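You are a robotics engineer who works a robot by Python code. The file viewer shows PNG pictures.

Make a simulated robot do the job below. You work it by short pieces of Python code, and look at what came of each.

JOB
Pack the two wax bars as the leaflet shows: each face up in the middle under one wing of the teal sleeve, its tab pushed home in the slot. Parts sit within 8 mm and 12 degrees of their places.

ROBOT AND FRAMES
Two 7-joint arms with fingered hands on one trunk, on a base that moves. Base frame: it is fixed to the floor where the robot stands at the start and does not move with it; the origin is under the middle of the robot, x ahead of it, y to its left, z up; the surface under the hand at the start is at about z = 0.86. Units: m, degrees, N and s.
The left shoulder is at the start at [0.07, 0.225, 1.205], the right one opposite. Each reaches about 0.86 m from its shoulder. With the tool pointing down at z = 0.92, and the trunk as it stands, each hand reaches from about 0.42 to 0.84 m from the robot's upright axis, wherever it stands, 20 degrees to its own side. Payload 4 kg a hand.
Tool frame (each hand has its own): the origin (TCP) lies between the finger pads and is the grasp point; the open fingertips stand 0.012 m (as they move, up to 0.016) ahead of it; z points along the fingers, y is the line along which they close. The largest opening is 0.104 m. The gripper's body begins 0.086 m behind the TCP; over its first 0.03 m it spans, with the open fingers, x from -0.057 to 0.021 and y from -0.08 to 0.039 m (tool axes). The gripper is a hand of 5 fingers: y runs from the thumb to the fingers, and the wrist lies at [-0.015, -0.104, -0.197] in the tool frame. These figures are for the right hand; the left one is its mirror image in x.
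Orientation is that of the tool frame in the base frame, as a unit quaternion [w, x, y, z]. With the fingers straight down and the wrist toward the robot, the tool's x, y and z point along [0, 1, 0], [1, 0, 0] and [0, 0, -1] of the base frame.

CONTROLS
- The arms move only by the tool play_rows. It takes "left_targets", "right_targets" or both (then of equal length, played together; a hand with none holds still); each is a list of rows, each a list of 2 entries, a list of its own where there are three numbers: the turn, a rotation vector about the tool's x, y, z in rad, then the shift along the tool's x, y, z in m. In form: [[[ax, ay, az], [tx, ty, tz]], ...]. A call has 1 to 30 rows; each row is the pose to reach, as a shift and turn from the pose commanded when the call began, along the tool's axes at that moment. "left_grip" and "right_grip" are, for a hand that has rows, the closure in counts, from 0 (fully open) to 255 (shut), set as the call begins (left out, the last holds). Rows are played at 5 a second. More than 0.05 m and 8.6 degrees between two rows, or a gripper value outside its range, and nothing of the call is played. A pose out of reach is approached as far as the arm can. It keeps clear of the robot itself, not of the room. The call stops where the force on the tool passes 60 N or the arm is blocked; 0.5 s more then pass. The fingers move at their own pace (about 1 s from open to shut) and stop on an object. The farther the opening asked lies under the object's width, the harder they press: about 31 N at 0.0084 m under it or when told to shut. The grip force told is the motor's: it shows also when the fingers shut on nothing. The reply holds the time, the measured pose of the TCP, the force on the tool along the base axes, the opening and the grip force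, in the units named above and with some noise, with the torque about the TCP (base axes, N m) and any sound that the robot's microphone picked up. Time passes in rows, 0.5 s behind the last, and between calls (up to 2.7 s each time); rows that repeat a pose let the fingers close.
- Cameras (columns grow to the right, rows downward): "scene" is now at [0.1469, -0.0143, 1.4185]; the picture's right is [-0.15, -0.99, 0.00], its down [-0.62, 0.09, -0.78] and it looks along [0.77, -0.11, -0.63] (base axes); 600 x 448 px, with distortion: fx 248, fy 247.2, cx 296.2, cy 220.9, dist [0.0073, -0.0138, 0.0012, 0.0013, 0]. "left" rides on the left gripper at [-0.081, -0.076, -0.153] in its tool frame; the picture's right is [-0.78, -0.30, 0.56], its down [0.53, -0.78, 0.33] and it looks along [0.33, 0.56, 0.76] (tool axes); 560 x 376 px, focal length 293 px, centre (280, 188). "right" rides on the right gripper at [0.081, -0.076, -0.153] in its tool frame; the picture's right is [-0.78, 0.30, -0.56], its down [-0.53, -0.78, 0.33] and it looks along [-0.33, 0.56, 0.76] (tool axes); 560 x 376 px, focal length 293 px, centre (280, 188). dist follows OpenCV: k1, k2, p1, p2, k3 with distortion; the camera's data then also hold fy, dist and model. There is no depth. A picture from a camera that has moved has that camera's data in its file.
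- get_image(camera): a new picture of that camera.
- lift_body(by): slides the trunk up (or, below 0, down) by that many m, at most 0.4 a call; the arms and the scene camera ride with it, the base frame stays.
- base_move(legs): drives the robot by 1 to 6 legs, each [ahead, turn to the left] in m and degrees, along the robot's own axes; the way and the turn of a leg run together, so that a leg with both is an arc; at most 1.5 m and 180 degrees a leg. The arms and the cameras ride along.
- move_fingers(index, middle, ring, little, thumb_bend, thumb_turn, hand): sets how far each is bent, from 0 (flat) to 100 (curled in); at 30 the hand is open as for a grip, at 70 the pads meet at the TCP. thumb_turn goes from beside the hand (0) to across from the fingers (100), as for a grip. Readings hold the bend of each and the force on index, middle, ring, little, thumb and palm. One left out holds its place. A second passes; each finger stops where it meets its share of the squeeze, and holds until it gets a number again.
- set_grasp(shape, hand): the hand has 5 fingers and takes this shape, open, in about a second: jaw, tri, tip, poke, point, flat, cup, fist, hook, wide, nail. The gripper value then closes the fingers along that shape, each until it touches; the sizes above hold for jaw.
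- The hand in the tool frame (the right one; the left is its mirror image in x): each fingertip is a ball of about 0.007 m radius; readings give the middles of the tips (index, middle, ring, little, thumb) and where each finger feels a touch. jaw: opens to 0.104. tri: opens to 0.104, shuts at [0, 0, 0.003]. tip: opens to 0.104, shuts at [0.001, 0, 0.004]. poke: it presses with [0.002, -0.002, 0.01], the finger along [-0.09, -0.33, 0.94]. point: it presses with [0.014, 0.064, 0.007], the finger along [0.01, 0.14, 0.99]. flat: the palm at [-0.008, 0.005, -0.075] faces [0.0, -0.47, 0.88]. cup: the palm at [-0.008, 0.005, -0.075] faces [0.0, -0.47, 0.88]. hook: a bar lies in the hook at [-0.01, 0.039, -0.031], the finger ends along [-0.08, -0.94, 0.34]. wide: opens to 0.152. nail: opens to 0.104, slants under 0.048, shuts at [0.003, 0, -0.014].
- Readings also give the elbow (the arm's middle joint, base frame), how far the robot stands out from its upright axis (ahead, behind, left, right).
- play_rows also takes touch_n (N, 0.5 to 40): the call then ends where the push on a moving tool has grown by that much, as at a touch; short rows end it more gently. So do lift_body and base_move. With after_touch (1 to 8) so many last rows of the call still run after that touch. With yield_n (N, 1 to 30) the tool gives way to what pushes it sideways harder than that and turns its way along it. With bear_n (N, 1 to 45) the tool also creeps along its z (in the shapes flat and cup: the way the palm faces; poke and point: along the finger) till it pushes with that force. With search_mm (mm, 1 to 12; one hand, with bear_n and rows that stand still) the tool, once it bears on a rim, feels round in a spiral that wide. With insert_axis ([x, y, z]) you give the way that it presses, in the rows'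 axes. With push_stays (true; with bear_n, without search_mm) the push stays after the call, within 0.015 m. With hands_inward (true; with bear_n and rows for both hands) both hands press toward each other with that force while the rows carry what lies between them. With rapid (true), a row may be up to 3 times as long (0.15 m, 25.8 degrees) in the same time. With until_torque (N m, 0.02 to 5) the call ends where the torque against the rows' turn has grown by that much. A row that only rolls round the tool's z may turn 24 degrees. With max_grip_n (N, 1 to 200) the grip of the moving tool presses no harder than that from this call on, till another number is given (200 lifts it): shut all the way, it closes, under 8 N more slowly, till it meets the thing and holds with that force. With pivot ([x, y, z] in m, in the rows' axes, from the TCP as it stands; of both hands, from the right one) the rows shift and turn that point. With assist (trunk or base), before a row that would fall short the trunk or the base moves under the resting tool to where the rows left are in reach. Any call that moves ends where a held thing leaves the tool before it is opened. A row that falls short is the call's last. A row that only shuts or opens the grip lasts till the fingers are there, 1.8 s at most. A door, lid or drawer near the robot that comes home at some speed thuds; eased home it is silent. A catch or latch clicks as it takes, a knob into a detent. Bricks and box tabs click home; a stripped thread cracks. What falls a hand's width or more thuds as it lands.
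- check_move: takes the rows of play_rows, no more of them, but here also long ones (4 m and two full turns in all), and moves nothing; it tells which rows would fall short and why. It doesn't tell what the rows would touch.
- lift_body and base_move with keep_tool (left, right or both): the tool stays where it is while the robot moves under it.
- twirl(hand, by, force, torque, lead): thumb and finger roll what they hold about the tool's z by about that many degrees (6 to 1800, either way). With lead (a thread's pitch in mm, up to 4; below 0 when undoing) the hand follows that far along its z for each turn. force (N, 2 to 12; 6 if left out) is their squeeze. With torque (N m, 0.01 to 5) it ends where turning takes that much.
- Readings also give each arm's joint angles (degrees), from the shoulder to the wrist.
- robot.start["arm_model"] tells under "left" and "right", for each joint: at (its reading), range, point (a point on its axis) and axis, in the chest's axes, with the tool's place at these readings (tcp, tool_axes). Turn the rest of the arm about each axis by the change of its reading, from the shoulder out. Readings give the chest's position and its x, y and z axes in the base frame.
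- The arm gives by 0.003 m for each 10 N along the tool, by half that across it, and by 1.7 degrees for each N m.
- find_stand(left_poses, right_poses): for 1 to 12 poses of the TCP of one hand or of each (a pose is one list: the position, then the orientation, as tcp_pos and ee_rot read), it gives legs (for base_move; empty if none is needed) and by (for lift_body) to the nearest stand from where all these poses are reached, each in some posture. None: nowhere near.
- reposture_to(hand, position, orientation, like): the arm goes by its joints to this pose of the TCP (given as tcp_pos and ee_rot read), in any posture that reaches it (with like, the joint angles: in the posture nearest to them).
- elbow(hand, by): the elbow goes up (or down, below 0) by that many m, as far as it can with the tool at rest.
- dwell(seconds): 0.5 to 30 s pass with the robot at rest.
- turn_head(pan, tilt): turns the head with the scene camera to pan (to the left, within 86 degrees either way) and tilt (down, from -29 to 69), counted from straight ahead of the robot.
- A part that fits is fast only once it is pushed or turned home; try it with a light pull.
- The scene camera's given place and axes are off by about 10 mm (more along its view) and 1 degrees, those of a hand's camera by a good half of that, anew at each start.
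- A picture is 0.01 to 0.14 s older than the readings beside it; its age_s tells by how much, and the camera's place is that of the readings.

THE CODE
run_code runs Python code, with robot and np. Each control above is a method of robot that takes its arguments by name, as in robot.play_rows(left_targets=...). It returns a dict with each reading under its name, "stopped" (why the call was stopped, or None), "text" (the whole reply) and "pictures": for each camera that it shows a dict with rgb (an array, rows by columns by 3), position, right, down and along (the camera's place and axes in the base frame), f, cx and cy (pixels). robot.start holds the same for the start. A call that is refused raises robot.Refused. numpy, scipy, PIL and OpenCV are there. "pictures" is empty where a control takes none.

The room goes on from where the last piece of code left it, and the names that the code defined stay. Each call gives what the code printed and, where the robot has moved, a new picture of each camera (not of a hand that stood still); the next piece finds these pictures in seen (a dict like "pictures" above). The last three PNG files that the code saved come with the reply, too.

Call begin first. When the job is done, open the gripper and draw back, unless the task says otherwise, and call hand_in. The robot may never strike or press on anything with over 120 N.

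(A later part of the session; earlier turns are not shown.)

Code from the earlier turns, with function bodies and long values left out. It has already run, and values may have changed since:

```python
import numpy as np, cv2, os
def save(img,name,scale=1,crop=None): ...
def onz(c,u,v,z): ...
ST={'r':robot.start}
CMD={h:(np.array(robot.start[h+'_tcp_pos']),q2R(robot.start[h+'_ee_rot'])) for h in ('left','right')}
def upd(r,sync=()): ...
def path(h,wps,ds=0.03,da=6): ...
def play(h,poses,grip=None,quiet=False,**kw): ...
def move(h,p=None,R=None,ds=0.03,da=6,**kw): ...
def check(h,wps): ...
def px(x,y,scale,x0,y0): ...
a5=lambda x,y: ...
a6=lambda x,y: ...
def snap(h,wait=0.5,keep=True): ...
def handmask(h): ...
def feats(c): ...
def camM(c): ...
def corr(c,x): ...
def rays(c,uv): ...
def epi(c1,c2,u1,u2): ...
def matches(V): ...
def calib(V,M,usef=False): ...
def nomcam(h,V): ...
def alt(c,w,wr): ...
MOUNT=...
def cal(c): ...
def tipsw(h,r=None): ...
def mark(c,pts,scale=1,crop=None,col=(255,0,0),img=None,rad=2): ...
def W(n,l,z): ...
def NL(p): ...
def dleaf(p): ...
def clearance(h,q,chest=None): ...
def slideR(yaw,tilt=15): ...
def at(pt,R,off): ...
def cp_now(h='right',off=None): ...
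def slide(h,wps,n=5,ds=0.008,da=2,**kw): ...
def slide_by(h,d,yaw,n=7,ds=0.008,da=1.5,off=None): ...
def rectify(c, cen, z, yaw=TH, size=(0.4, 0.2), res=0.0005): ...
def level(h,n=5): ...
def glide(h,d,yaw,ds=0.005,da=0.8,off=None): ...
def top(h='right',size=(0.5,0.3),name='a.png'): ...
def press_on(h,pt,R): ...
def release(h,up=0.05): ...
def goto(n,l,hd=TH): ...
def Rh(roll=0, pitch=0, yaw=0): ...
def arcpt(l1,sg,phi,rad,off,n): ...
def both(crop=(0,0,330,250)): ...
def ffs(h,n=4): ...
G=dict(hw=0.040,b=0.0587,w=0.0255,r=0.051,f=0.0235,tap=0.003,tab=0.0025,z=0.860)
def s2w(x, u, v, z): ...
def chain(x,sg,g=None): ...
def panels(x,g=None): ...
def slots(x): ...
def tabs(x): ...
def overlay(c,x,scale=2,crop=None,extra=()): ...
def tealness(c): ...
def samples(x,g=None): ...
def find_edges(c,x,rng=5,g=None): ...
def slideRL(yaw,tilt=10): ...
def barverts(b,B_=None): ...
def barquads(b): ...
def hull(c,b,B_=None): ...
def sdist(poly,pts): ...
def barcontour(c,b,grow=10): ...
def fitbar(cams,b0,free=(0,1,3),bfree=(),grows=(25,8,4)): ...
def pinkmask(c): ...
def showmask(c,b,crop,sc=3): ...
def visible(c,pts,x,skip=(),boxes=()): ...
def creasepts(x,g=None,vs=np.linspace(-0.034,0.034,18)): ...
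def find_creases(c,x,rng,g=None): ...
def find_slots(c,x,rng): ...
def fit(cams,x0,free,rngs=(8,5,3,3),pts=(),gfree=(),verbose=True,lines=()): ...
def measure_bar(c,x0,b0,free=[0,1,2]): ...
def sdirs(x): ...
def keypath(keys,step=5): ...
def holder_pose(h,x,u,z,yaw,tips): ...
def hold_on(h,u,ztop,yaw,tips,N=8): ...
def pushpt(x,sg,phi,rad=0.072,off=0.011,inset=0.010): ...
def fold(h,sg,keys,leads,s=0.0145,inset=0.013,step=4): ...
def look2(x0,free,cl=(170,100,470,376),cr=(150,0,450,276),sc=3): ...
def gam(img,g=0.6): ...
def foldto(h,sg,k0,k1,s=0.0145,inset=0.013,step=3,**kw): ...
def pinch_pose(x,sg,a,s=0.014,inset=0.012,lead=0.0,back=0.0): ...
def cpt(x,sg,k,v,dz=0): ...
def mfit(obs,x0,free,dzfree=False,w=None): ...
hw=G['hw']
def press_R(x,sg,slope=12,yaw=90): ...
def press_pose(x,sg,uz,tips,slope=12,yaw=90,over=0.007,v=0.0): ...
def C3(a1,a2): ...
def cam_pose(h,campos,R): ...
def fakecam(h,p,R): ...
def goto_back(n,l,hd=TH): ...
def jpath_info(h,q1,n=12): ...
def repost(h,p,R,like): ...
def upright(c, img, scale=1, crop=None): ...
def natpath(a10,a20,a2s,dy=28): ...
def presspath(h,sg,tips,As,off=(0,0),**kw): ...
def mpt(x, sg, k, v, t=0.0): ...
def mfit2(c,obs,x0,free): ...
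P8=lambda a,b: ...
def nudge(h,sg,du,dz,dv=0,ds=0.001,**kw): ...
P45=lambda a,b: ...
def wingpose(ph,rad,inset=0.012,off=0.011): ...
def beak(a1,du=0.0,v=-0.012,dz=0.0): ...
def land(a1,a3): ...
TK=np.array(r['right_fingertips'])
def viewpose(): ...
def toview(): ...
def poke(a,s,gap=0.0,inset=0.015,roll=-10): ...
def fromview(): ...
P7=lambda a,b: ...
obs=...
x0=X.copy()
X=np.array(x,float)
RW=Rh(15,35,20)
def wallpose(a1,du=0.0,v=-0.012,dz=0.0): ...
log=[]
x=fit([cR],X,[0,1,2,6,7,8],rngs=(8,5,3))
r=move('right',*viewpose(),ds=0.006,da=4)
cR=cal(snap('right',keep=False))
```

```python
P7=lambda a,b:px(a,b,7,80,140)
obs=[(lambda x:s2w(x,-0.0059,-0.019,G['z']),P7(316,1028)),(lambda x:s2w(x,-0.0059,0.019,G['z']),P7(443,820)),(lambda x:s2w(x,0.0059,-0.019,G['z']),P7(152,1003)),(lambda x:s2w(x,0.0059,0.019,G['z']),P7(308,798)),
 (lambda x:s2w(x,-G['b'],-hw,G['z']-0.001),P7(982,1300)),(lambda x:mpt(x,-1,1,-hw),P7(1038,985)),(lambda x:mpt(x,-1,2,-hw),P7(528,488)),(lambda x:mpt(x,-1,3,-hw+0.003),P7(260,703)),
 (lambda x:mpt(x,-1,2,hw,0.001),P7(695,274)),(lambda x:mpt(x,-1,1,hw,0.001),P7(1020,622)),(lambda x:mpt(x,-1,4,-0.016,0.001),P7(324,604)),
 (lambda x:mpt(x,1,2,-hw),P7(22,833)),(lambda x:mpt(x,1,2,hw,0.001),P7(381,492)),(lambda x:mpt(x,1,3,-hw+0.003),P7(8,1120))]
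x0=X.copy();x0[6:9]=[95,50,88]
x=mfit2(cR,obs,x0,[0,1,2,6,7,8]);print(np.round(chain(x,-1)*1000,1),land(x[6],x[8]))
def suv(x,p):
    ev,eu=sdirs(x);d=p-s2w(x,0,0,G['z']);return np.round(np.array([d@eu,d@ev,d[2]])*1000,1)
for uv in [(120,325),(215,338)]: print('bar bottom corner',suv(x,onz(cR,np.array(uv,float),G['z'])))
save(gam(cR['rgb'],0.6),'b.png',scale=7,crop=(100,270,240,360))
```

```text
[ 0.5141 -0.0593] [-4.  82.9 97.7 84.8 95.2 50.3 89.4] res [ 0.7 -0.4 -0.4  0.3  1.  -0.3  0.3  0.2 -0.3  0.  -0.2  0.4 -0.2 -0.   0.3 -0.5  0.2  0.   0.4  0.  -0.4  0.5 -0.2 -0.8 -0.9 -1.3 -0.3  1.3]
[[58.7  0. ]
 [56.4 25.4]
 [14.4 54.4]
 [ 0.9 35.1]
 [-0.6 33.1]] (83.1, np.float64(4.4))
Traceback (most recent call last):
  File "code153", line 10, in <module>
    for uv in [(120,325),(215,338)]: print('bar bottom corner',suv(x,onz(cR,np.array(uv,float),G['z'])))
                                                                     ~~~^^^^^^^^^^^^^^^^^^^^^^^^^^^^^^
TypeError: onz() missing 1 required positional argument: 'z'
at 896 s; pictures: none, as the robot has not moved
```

```python
X=np.array(x,float);A=X[6:9].copy()
save(gam(cR['rgb'],0.6),'b.png',scale=7,crop=(100,270,240,360))
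for uv in [(119,328),(213,340)]: print('bar bottom corner',suv(x,onz(cR,uv[0],uv[1],G['z'])))
def poke2(a,s,gap=0.0,inset=0.018):
    xx=X.copy();xx[6:9]=a;ch=chain(xx,-1);psi=np.radians(sum(a));d=np.array([np.cos(psi),np.sin(psi)]);m=np.array([np.sin(psi),-np.cos(psi)])
    q=ch[2]+s*d+(0.0065+gap)*m
    return at(s2w(X,-q[0],-hw+inset,G['z']-0.001+q[1]),Rh(-15,22,-8),TK[0])
r=play('right',path('right',[fromview(),poke2(A,0.004,0.015,-0.04)],0.015,5),quiet=True)
r=move('right',*poke2(A,0.004,0.007),ds=0.008,touch_n=3)
for g in (0.004,0.002,0.001,0,-0.001,-0.002,-0.003):
    r=play('right',[poke2(A,0.004,g)],quiet=True);print(g,r['right_finger forces'],r.get('right_touch'))
    if r['right_finger forces'][0]>0.5: break
for i in range(4):
    r=nudge('right',-1,0.001,0.0)
cR=cal(snap('right',keep=False));cL=cal(snap('left',keep=False));print(ST['r'].get('right_touch'))
save(np.hstack([overlay(cL,X,4,(170,20,370,227)),overlay(cR,X,4,(160,169,385,376))]),'a.png')
```

```text
bar bottom corner [-12.9 -53.2   0. ]
bar bottom corner [-55.2 -54.    0. ]
t 901.6 stopped: None
  right p [0.4384, -0.2218, 0.9207] q [0.512, 0.648, 0.517, 0.223] F [0.3, 0.6, 0.6] w 0.0 g 0.1 ff [0.1, 0.0, 0.0, 0.0, 0.1, 0.0]
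   >> left_touch: [[-0.0073, 0.0757, -0.0073], -, [0.0299, 0.0858, -0.0157], -, -]
0.004 [0.1, 0.0, 0.1, 0.0, 0.1, 0.1] None
0.002 [0.0, 0.1, 0.0, 0.0, 0.0, 0.0] None
0.001 [0.0, 0.1, 0.1, 0.1, 0.1, 0.0] None
0 [0.1, 0.0, 0.0, 0.0, 0.0, 0.0] None
-0.001 [0.0, 0.1, 0.0, 0.0, 0.0, 0.0] None
-0.002 [0.4, 0.0, 0.0, 0.0, 0.1, 0.0] [[-0.0006, -0.0046, 0.0051], None, None, None, None]
-0.003 [1.2, 0.0, 0.1, 0.1, 0.0, 0.1] [[-0.0016, -0.0031, 0.0052], None, None, None, None]
nudge 0.001 0.0 [1.7, 0.0, 0.0, 0.1, 0.0, 0.1] [1.0, 1.5, 1.6] None [ 0.4881 -0.0701  0.917 ] []
nudge 0.001 0.0 [1.2, 0.0, 0.0, 0.0, 0.1, 0.1] [0.2, 0.7, 0.0] None [ 0.4877 -0.0716  0.916 ] []
nudge 0.001 0.0 [1.8, 0.0, 0.1, 0.1, 0.0, 0.1] [1.4, 0.7, 0.6] None [ 0.4877 -0.072   0.9165] []
nudge 0.001 0.0 [1.9, 0.0, 0.0, 0.0, 0.0, 0.0] [1.5, 1.4, 1.1] None [ 0.4876 -0.0725  0.9161] []
[[-0.0025, -0.0048, 0.004], None, None, None, None]
at 911 s; pictures: scene, right, b.png, a.png
```

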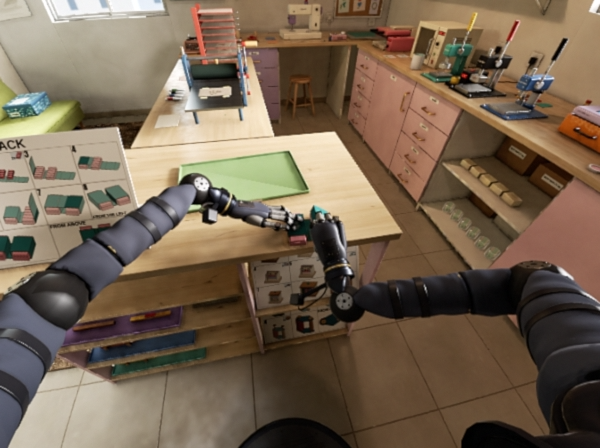

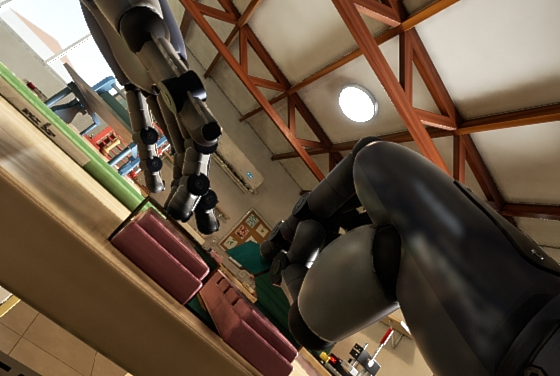

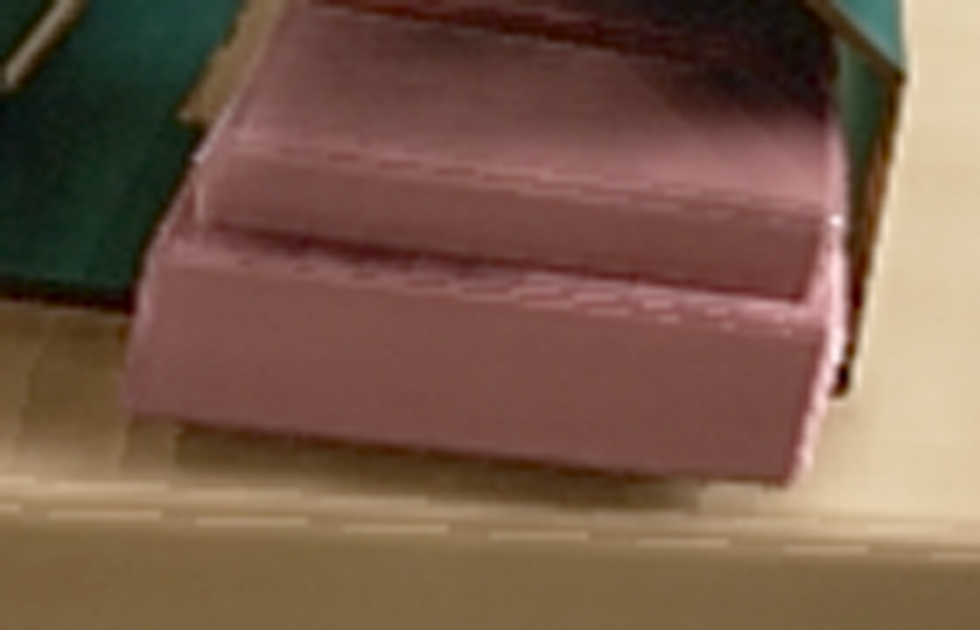

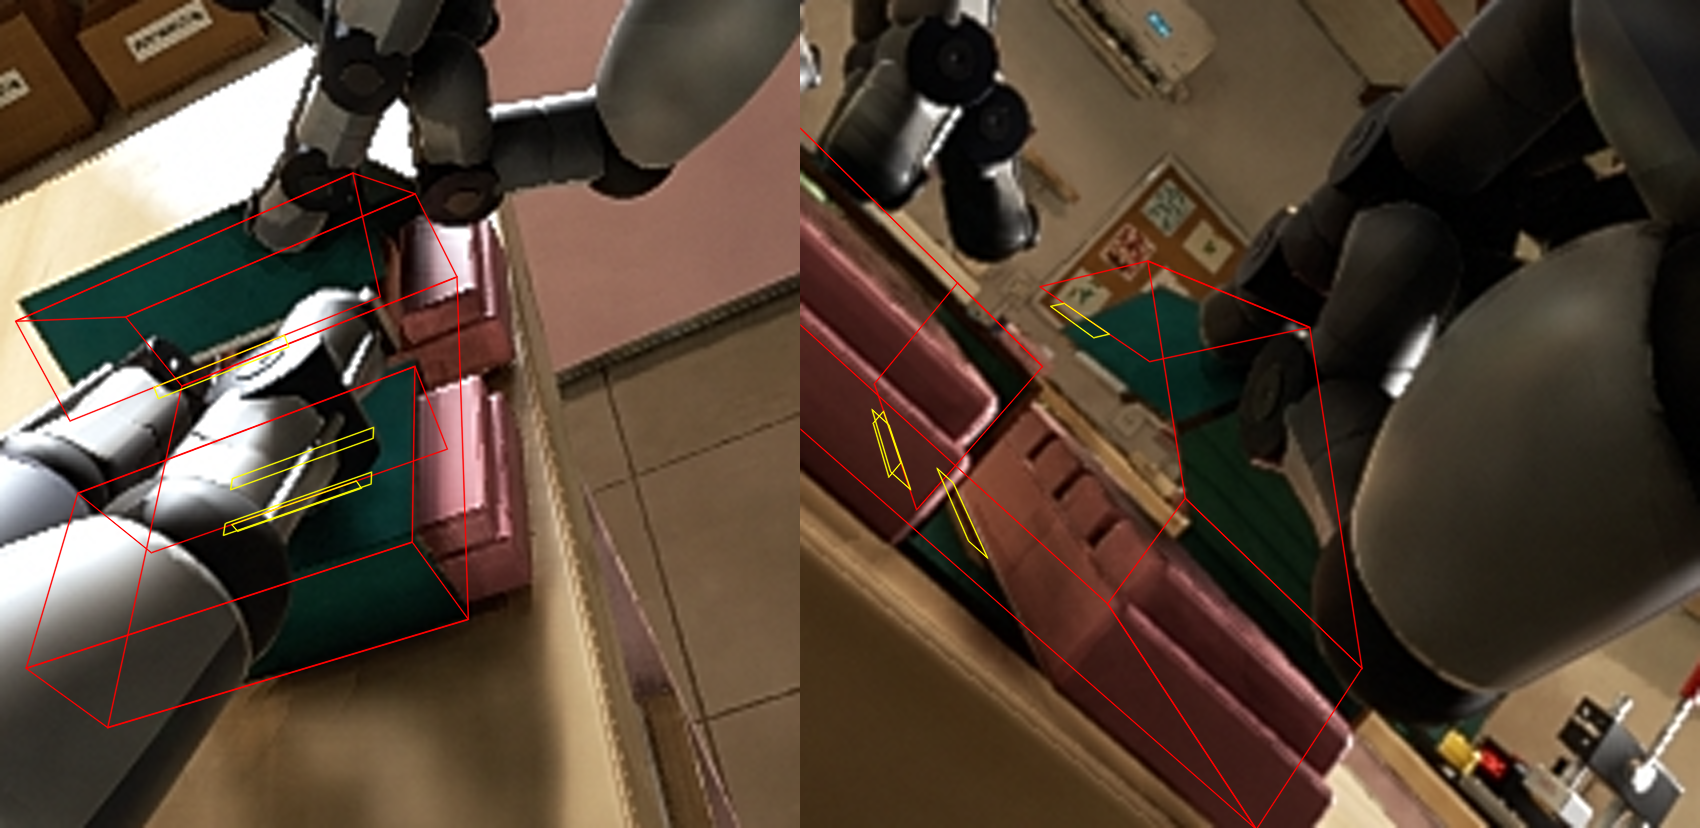

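```python
r=nudge('right',-1,-0.008,0.002,ds=0.003);r=nudge('right',-1,-0.004,0.008,ds=0.004)
r=nudge('right',-1,0.0,0.0,dv=-0.045,ds=0.012)
r=toview()
cR=cal(snap('right',keep=False));save(gam(cR['rgb'],0.6),'b.png',scale=7,crop=(85,140,275,330))
```

```text
nudge -0.008 0.002 [0.0, 0.0, 0.0, 0.0, 0.1, 0.0] [-0.7, 1.3, -0.1] None [ 0.4883 -0.0658  0.9184] []
nudge -0.004 0.008 [0.0, 0.0, 0.0, 0.0, 0.0, 0.0] [0.8, 0.0, 0.0] None [ 0.4885 -0.0635  0.9268] []
nudge 0.0 0.0 [0.0, 0.1, 0.0, 0.0, 0.0, 0.0] [-0.3, 0.4, -0.1] None [ 0.4431 -0.0592  0.9284] []
t 917.8 stopped: None
  right p [0.4199, -0.2927, 0.8963] q [0.264, 0.768, 0.446, 0.378] F [1.0, -0.1, -0.1] w 0.0 g 0.0 ff [0.1, 0.0, 0.0, 0.0, 0.0, 0.0]
   >> left_touch: [[-0.0077, 0.075, -0.0075], -, [0.0296, 0.0847, -0.0151], -, -]
at 918 s; pictures: scene, right, b.png
```

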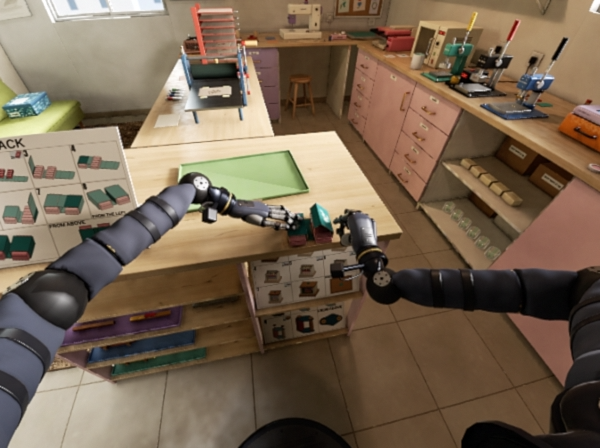

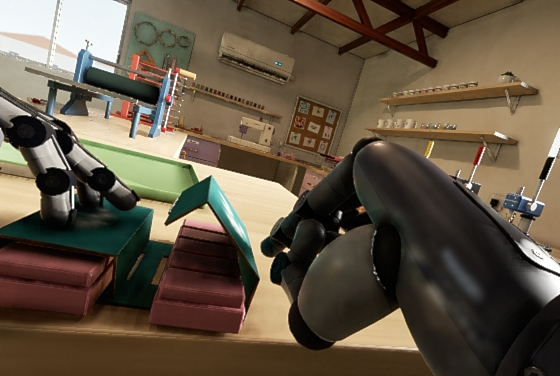

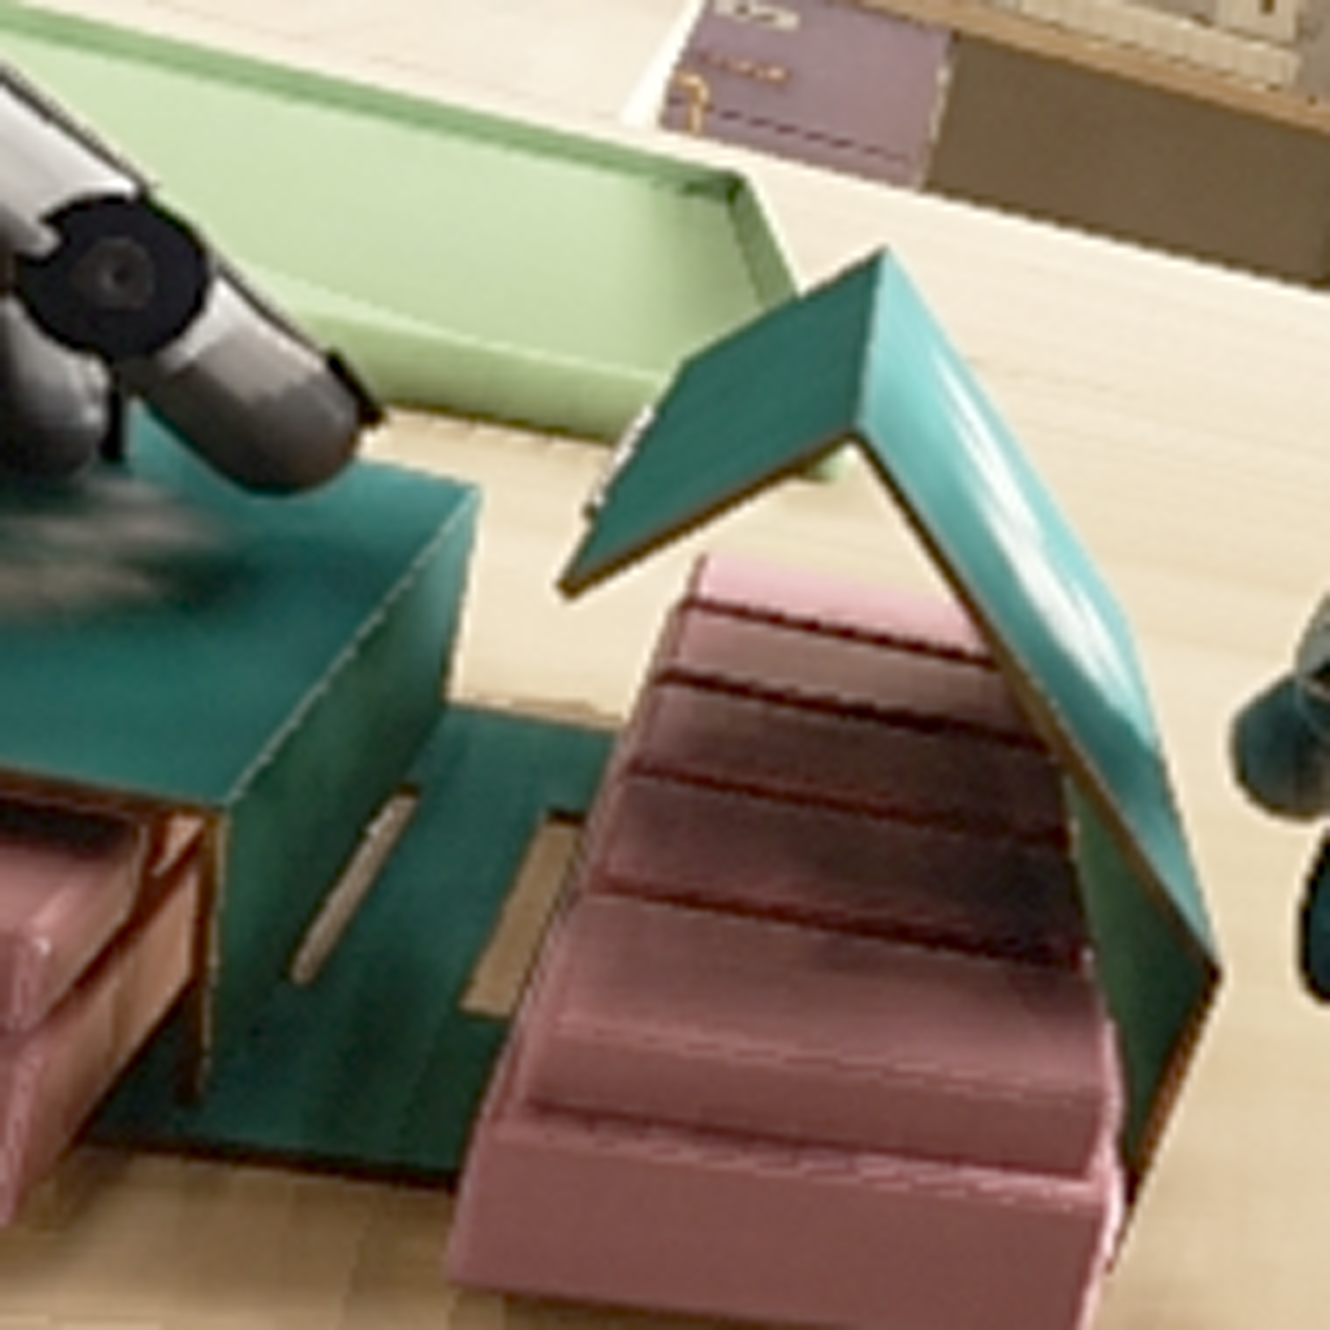

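```python
P7=lambda a,b:px(a,b,7,85,140)
obs=[(lambda x:s2w(x,-0.0059,-0.019,G['z']),P7(457,1011)),(lambda x:s2w(x,-0.0059,0.019,G['z']),P7(549,810)),(lambda x:s2w(x,0.0059,-0.019,G['z']),P7(304,986)),(lambda x:s2w(x,0.0059,0.019,G['z']),P7(422,786)),
 (lambda x:mpt(x,-1,1,-hw),P7(1216,975)),(lambda x:mpt(x,-1,2,-hw),P7(853,435)),(lambda x:mpt(x,-1,3,-hw+0.003),P7(562,592)),
 (lambda x:mpt(x,-1,2,hw,0.001),P7(886,245)),(lambda x:mpt(x,-1,3,hw-0.003,0.001),P7(686,362)),(lambda x:mpt(x,-1,4,-0.016,0.001),P7(582,511)),(lambda x:mpt(x,-1,4,0.016,0.001),P7(644,411)),
 (lambda x:mpt(x,1,2,-hw),P7(215,812)),(lambda x:mpt(x,1,2,hw,0.001),P7(481,486)),(lambda x:mpt(x,1,3,-hw+0.003),P7(191,1100))]
x0=X.copy();x0[6:9]=[87,50,89]
x=mfit2(cR,obs,x0,[0,1,2,6,7,8]);print(np.round(chain(x,-1)*1000,1),land(x[6],x[8]))
```

```text
[ 0.5142 -0.0601] [-4.3 82.9 97.7 84.8 85.4 50.2 89.9] res [ 0.9 -0.9 -0.1  0.2  0.9 -0.7  0.3  0.4 -0.2  0.5  0.2 -0.5  0.5 -0.   1.  -0.  -0.  -0.6 -0.5  0.1 -1.2  1.1 -0.6  0.3 -0.7 -0.5 -0.5  0.2]
[[58.7  0. ]
 [60.7 25.4]
 [24.2 61.1]
 [ 7.8 44.3]
 [ 6.  42.5]] (92.8, np.float64(8.9))
at 918 s; pictures: none, as the robot has not moved
```

```python
X=np.array(x,float);A=X[6:9].copy()
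p,R=CMD['right'];r=move('right',p+W(-0.03,-0.03,0.07),R,ds=0.02,quiet=True)
r=upd(robot.set_grasp(shape='flat',hand='right'))
for i in range(2):
    r=upd(robot.move_fingers(index=62,middle=97,ring=97,little=97,hand='right'));r=upd(robot.dwell(seconds=1.0))
TQ=np.array(r['right_fingertips']);print(r['right_bend'],TQ)
RQ=Rh(20,38,22)
def roofpose(a2,d=0.043,gap=0.0,v=-0.012,a1=None):
    xx=X.copy();xx[7]=a2
    if a1 is not None: xx[6]=a1
    ch=chain(xx,-1);psi=np.radians(xx[6]+a2);dd=np.array([np.cos(psi),np.sin(psi)]);m=np.array([np.sin(psi),-np.cos(psi)])
    q=ch[1]+d*dd+(0.0075+gap)*m
    return at(s2w(X,-q[0],v,G['z']-0.001+q[1]),RQ,TQ[0])
p,R=roofpose(93,0.041);print([suv(X,p+R@t) for t in TQ],suv(X,p+R@MOUNT['right'][0]))
print(check('right',[roofpose(A[1],gap=0.02),roofpose(93,0.041)]))
r=move('right',*roofpose(A[1],gap=0.015),ds=0.012,da=4)
cR=cal(snap('right',keep=False));save(overlay(cR,X,3,(120,130,400,376)),'a.png')
```

```text
[62.0, 97.0, 97.0, 97.0, 33.0, 8.0] [[ 0.007   0.0179  0.004 ]
 [-0.0099 -0.0103 -0.0528]
 [-0.0245 -0.0135 -0.058 ]
 [-0.0374 -0.0142 -0.0614]
 [ 0.0403  0.0574 -0.0471]]
[array([-19.9, -12. ,  33. ]), array([-54.1, -67.2,  42.6]), array([-69.4, -69.7,  39.5]), array([-82.7, -69.7,  37.6]), array([ -8.6, -29.2, 102.7])] [   0.8 -201.8   80.8]
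every row is in reach
right fingertips at the last pose, as now bent (base frame): [[0.445, -0.245, 0.895], [0.38, -0.253, 0.905], [0.372, -0.265, 0.902], [0.366, -0.278, 0.9], [0.433, -0.226, 0.965]]
t 927.1 stopped: None
  right p [0.4197, -0.2677, 0.9199] q [0.244, 0.725, 0.531, 0.364] F [-0.8, 0.0, 0.4] w 0.0581 g 0.0 ff [0.0, 0.1, 0.0, 0.0, 0.0, 0.0]
   >> left_touch: [[-0.0082, 0.076, -0.0081], -, [0.0291, 0.0857, -0.0149], -, -]
at 928 s; pictures: scene, right, a.png
```

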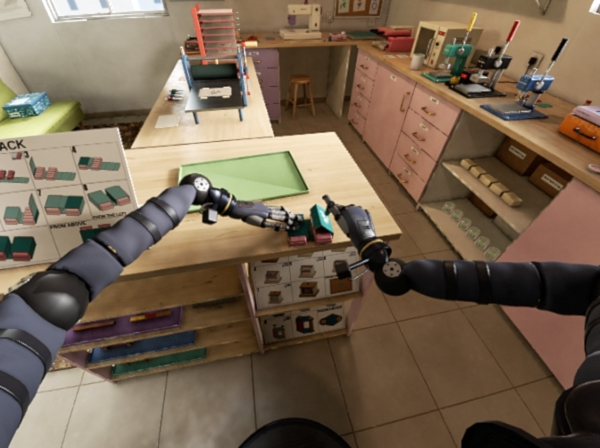

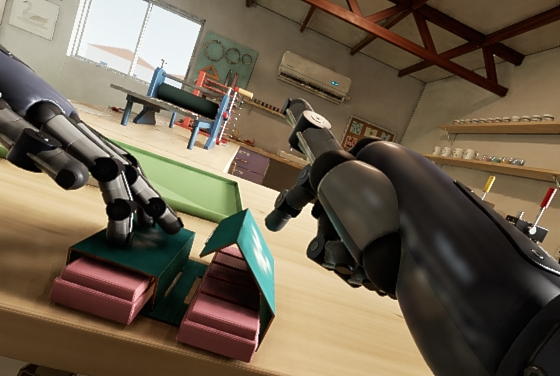

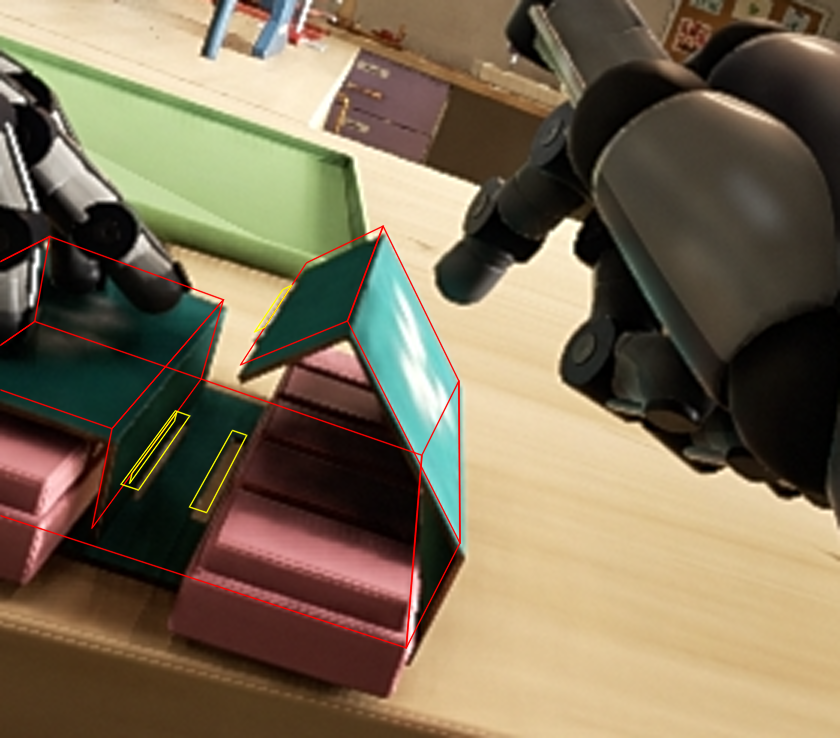

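```python
V=-0.018
r=move('right',*roofpose(A[1],gap=0.002,v=V),ds=0.004,quiet=True)
a2s=np.arange(52,85,2.)
for i in range(0,len(a2s),3):
    r=play('right',[roofpose(a,np.interp(a,[50,93],[0.043,0.041]),v=V) for a in a2s[i:i+3]],quiet=True);print(a2s[min(i+2,len(a2s)-1)],r['right_finger forces'],r.get('right_touch'))
    if max(r['right_finger forces'])>3: break
cR=cal(snap('right',keep=False));save(gam(cR['rgb'],0.6),'b.png',scale=8,crop=(190,200,340,340))
```

```text
56.0 [0.2, 0.0, 0.0, 0.1, 0.0, 0.1] None
62.0 [0.5, 0.0, 0.0, 0.0, 0.0, 0.0] [[0.0083, 0.0121, 0.0092], None, None, None, None]
68.0 [0.3, 0.1, 0.1, 0.0, 0.0, 0.1] [[0.0084, 0.0125, 0.0083], None, None, None, None]
74.0 [0.5, 0.0, 0.0, 0.0, 0.0, 0.1] [[0.0075, 0.0146, 0.0077], None, None, None, None]
80.0 [0.6, 0.0, 0.1, 0.0, 0.1, 0.1] [[0.0058, 0.0143, 0.0084], None, None, None, None]
84.0 [0.4, 0.0, 0.0, 0.0, 0.0, 0.0] [[0.0094, 0.0194, 0.0083], None, None, None, None]
at 936 s; pictures: scene, right, b.png
```

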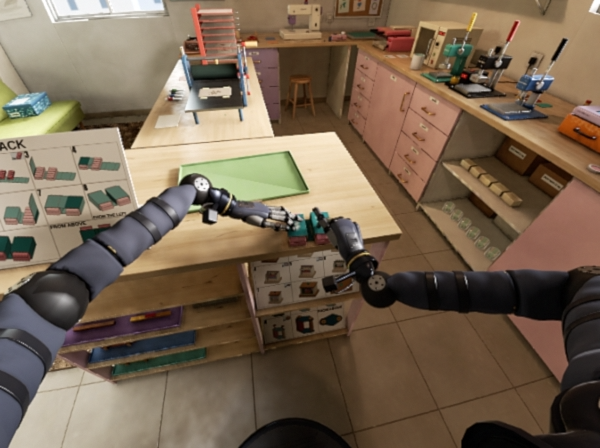

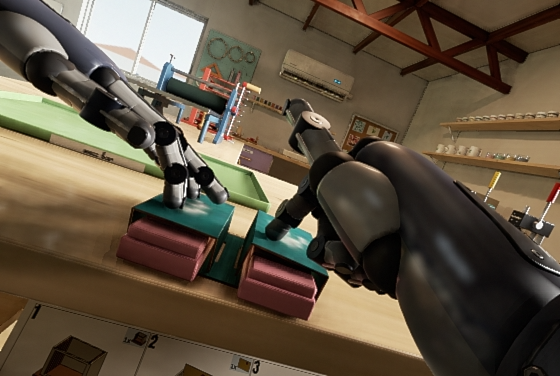

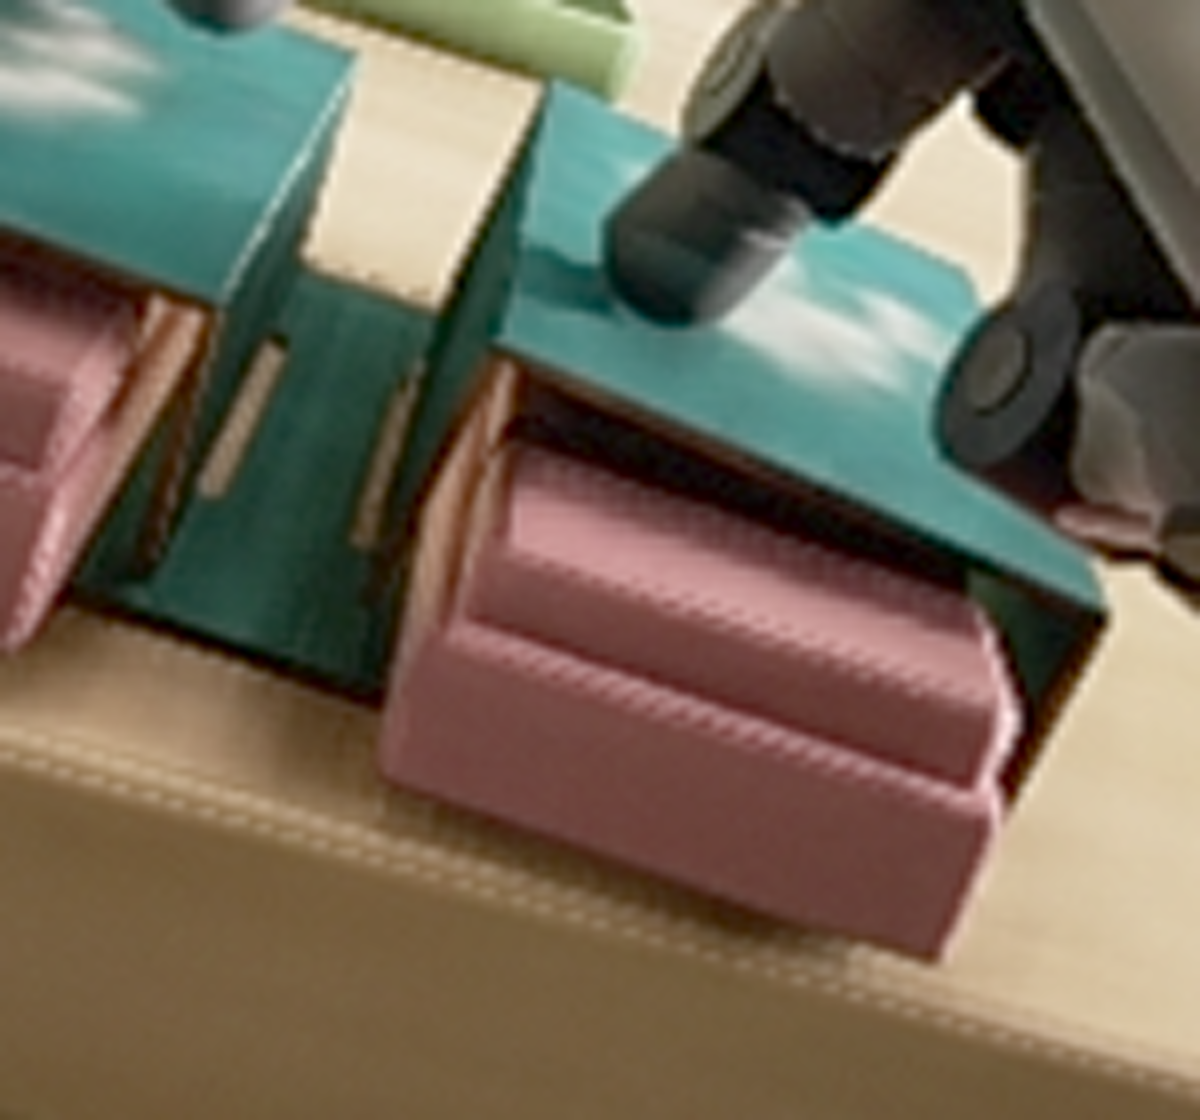

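```python
clicked=False
for i in range(14):
    r=nudge('right',-1,-0.0001,-0.001)
    if 'heard' in r: print(r['heard']);clicked=True;break
    if r['right_finger forces'][0]>2.0: break
cR=cal(snap('right',keep=False));save(gam(cR['rgb'],0.55),'b.png',scale=10,crop=(200,195,290,305))
```

```text
nudge -0.0001 -0.001 [0.6, 0.1, 0.0, 0.0, 0.1, 0.0] [0.1, 0.4, 0.1] None [ 0.4807 -0.0854  0.8878] []
nudge -0.0001 -0.001 [0.3, 0.1, 0.0, 0.1, 0.0, 0.0] [0.1, 0.9, 0.0] None [ 0.4814 -0.0841  0.8866] []
nudge -0.0001 -0.001 [0.4, 0.0, 0.1, 0.0, 0.1, 0.1] [-0.6, 0.4, 0.5] None [ 0.4815 -0.0854  0.8852] []
nudge -0.0001 -0.001 [0.4, 0.0, 0.0, 0.0, 0.0, 0.0] [-0.7, 0.2, 0.2] None [ 0.4812 -0.0862  0.8852] []
nudge -0.0001 -0.001 [1.4, 0.0, 0.0, 0.0, 0.0, 0.0] [0.7, -0.3, 2.0] None [ 0.4815 -0.0847  0.886 ] []
nudge -0.0001 -0.001 [2.8, 0.0, 0.0, 0.0, 0.0, 0.0] [2.0, -1.4, 2.8] None [ 0.4818 -0.0841  0.8834] []
at 943 s; pictures: scene, right, b.png
```

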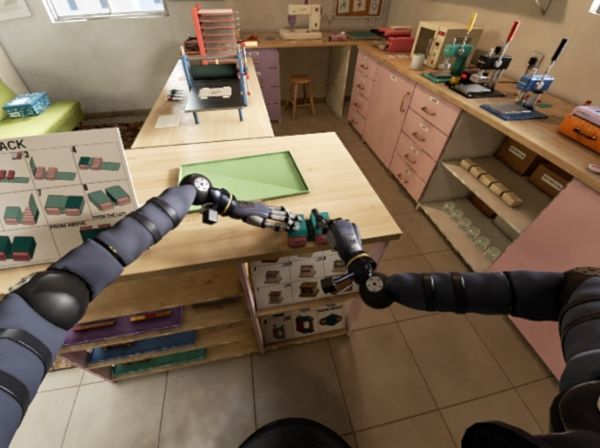

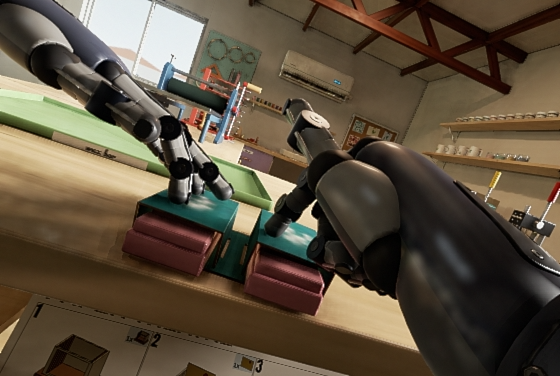

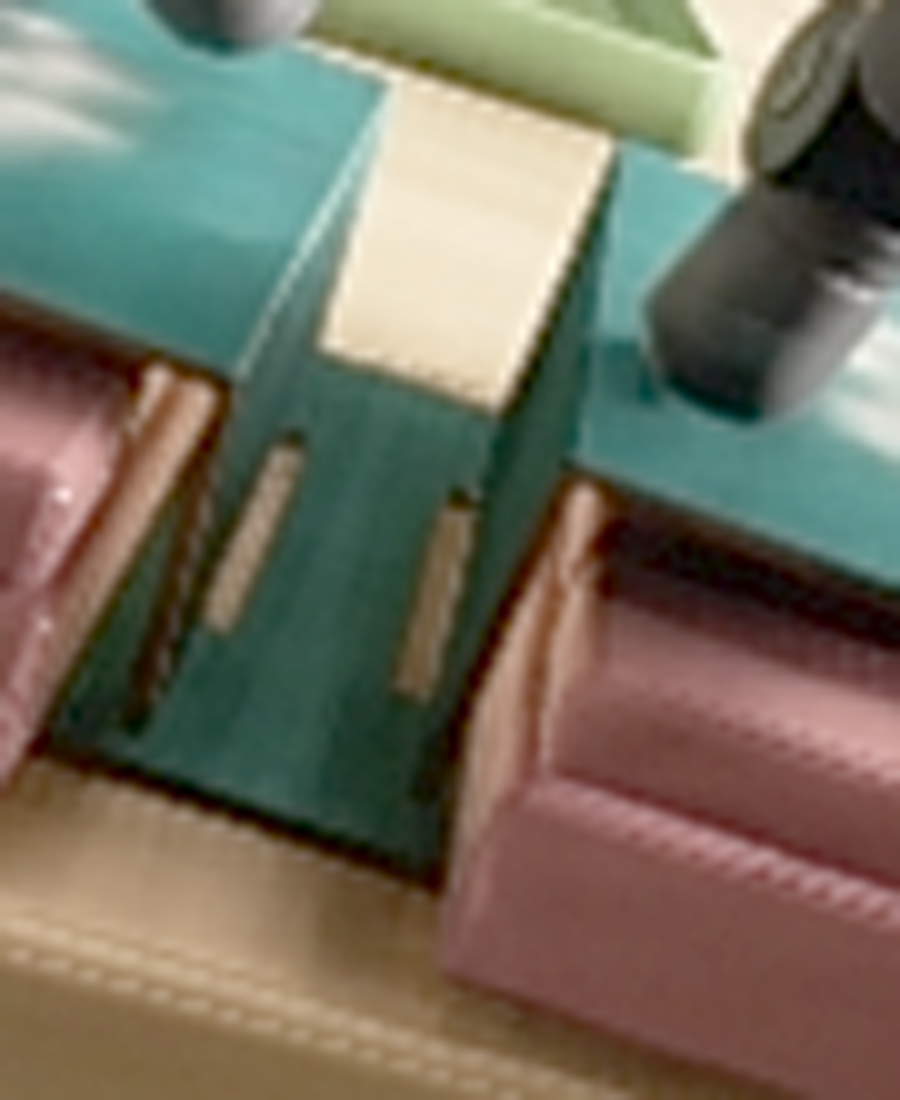

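```python
print(ST['r'].get('heard'),ST['r']['right_finger forces'])
c0=cR
r=nudge('right',-1,0.0,0.005)
cR=cal(snap('right',keep=False));print(ST['r']['right_finger forces'],ST['r'].get('heard'))
save(np.hstack([cv2.resize(gam(c['rgb'],0.55)[195:305,200:290],None,fx=9,fy=9,interpolation=cv2.INTER_CUBIC) for c in (c0,cR)]),'b.png')
```

```text
None [1.3, 0.0, 0.0, 0.1, 0.0, 0.1]
nudge 0.0 0.005 [0.5, 0.0, 0.1, 0.1, 0.1, 0.1] [0.3, -0.6, 0.8] None [ 0.4823 -0.0856  0.8865] []
[0.1, 0.0, 0.0, 0.1, 0.0, 0.0] None
at 945 s; pictures: scene, right, b.png
```

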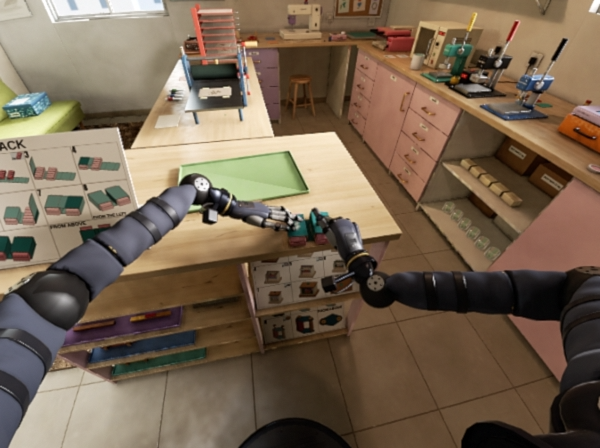

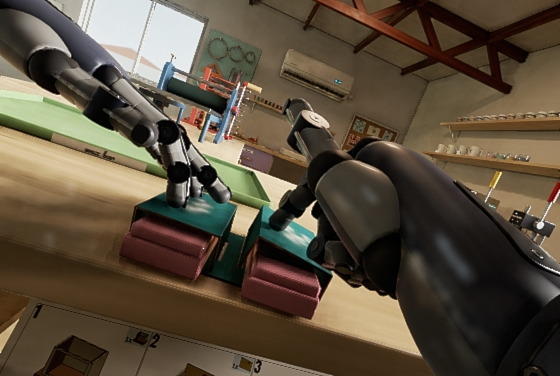

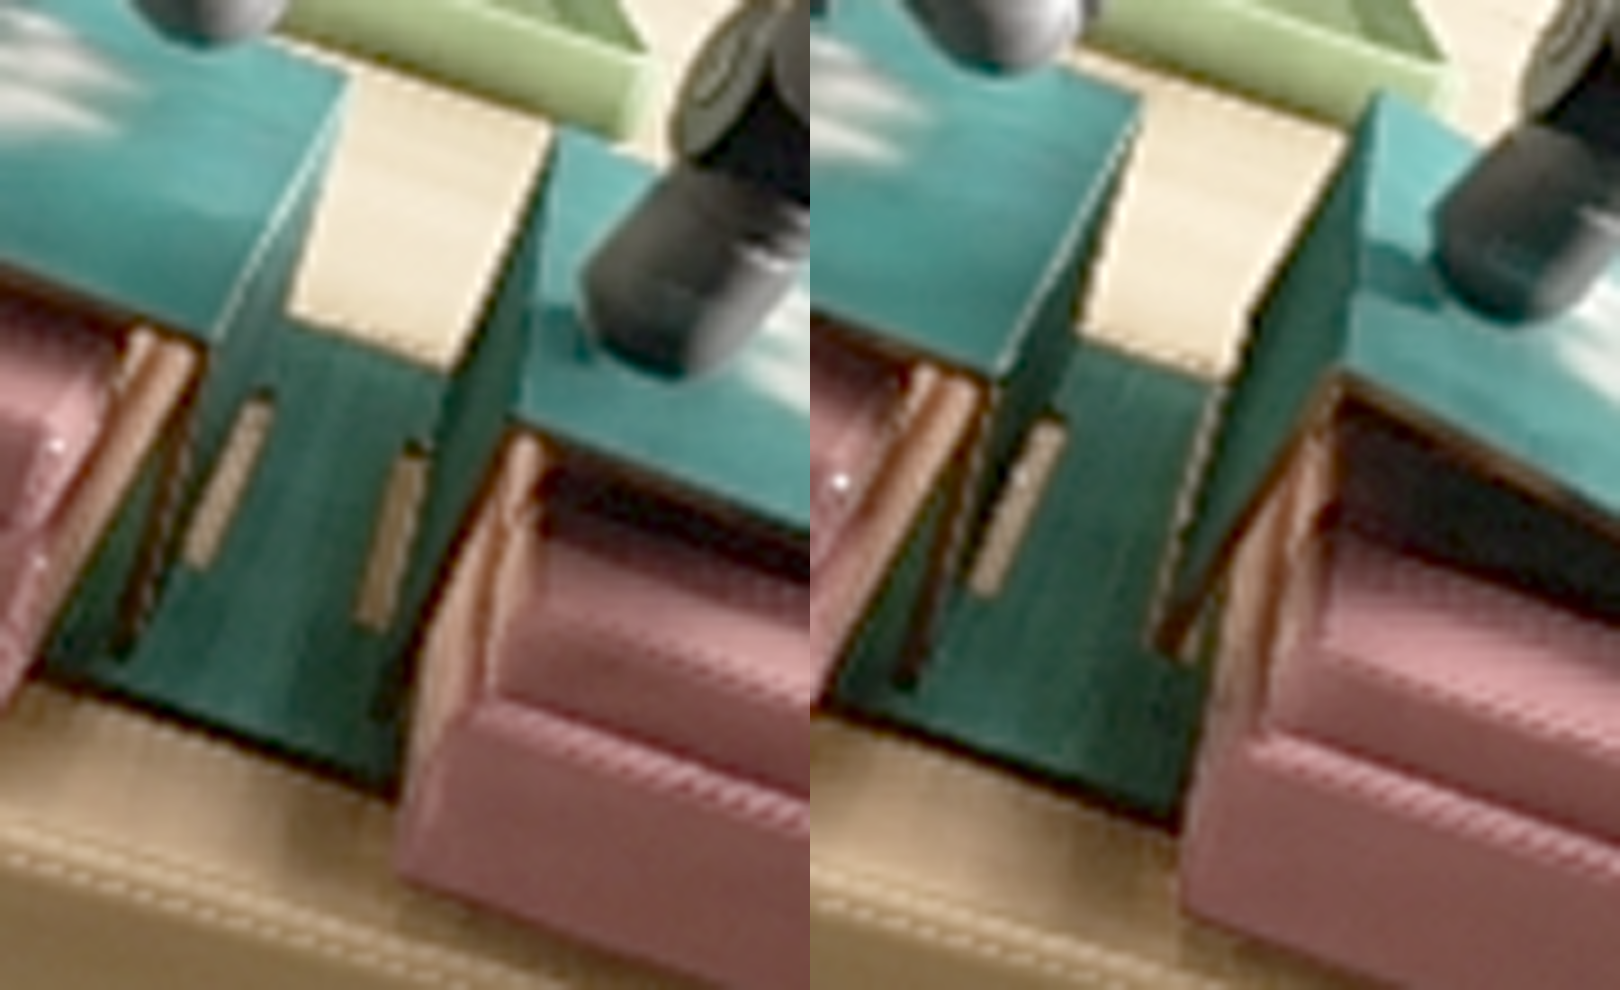

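```python
P9=lambda a,b:px(a,b,9,200,195)
obs=[(lambda x:s2w(x,-0.0059,-0.019,G['z']),P9(354,622)),(lambda x:s2w(x,-0.0059,0.019,G['z']),P9(408,437)),(lambda x:s2w(x,0.0059,-0.019,G['z']),P9(205,572)),(lambda x:s2w(x,0.0059,0.019,G['z']),P9(275,393)),
 (lambda x:mpt(x,-1,2,-hw),P9(514,427)),(lambda x:mpt(x,-1,3,-hw+0.003),P9(383,713)),(lambda x:mpt(x,-1,2,hw,0.001),P9(562,128)),
 (lambda x:mpt(x,1,2,-hw),P9(200,345)),(lambda x:mpt(x,1,2,hw,0.001),P9(346,75)),(lambda x:mpt(x,1,3,-hw+0.003),P9(122,652))]
x0=X.copy();x0[6:9]=[85,93,89]
x=mfit2(c0,obs,x0,[0,1,2,6,7,8]);print(np.round(chain(x,-1)*1000,1),land(x[6],x[8]))
x=mfit2(c0,obs,x0,[0,1,2,3,4,5,6,7,8]);print(np.round(chain(x,1)*1000,1),np.round(chain(x,-1)*1000,1))
```

```text
[ 0.5094 -0.0606] [-4.1 82.9 97.7 84.8 85.4 93.1 88.7] res [ 0.6 -0.3 -0.2  0.2  0.1 -0.7  0.4  0.   0.3 -0.3 -0.4  1.1  0.1 -1.1 -0.  -0.4  0.4 -1.6 -0.6  0.9]
[[58.7  0. ]
 [60.7 25.4]
 [ 9.7 26.7]
 [ 8.6  3.2]
 [ 8.5  0.7]] (92.8, np.float64(8.4))
[ 0.5096 -0.0605] [-4.3 83.4 97.5 83.9 85.1 93.6 88.8] res [ 0.4 -0.5 -0.2  0.1 -0.  -0.9  0.3 -0.1  0.2 -0.3 -0.4  1.1  0.3 -1.1 -0.1 -0.1  0.6 -1.4 -0.3  1.2]
[[58.7  0. ]
 [61.6 25.3]
 [10.7 24.6]
 [ 8.5  1.2]
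 [ 8.3 -1.3]] [[58.7  0. ]
 [60.9 25.4]
 [ 9.9 26.6]
 [ 8.8  3.2]
 [ 8.7  0.7]]
at 945 s; pictures: none, as the robot has not moved
```

```python
def pressdown(n,fmax,step=0.0007):
    for i in range(n):
        r=nudge('right',-1,0.0,-step)
        if 'heard' in r: print('HEARD',r['heard']);return True
        if r['right_finger forces'][0]>fmax: return False
    return False
r=nudge('right',-1,0.0,-0.003)
ok=pressdown(7,2.8)
if not ok:
    for i in range(3):
        r=nudge('right',-1,-0.0008,-0.0002)
        if 'heard' in r: ok=True;break
c0=cal(snap('right',keep=False));print(ST['r'].get('heard'))
if not ok:
    r=nudge('right',-1,0.0,0.004)
    ok=pressdown(9,2.5)
cR=cal(snap('right',keep=False));print(ok,ST['r']['right_finger forces'],ST['r'].get('heard'))
save(np.hstack([cv2.resize(gam(c['rgb'],0.55)[195:305,200:290],None,fx=9,fy=9,interpolation=cv2.INTER_CUBIC) for c in (c0,cR)]),'b.png')
```

```text
nudge 0.0 -0.003 [0.2, 0.1, 0.0, 0.1, 0.1, 0.0] [0.2, -0.2, 0.5] None [ 0.4809 -0.084   0.8843] []
nudge 0.0 -0.0007 [0.3, 0.0, 0.1, 0.0, 0.1, 0.1] [0.7, 0.9, 0.4] None [ 0.4813 -0.0847  0.8839] []
nudge 0.0 -0.0007 [1.9, 0.1, 0.0, 0.1, 0.0, 0.0] [1.8, -0.9, 1.4] None [ 0.4805 -0.0851  0.883 ] []
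nudge 0.0 -0.0007 [0.1, 0.0, 0.1, 0.1, 0.0, 0.1] [-0.1, -0.4, 0.6] None [ 0.4828 -0.0843  0.8825] []
nudge 0.0 -0.0007 [2.2, 0.0, 0.0, 0.1, 0.1, 0.0] [2.0, 0.0, 1.2] None [ 0.482  -0.0829  0.884 ] []
nudge 0.0 -0.0007 [0.4, 0.1, 0.0, 0.1, 0.0, 0.1] [0.1, 0.9, -0.4] None [ 0.481  -0.0851  0.882 ] []
nudge 0.0 -0.0007 [2.1, 0.1, 0.0, 0.1, 0.0, 0.0] [-0.1, -0.9, 1.3] None [ 0.4818 -0.0849  0.8826] []
nudge 0.0 -0.0007 [1.8, 0.0, 0.0, 0.1, 0.0, 0.1] [1.2, 1.2, 2.2] None [ 0.4808 -0.0838  0.8816] []
nudge -0.0008 -0.0002 [3.5, 0.1, 0.0, 0.0, 0.0, 0.0] [-0.8, -1.2, 3.8] None [ 0.4823 -0.0844  0.8808] ['heard: click']
None
True [1.0, 0.0, 0.0, 0.1, 0.0, 0.1] None
at 954 s; pictures: scene, right, b.png
```

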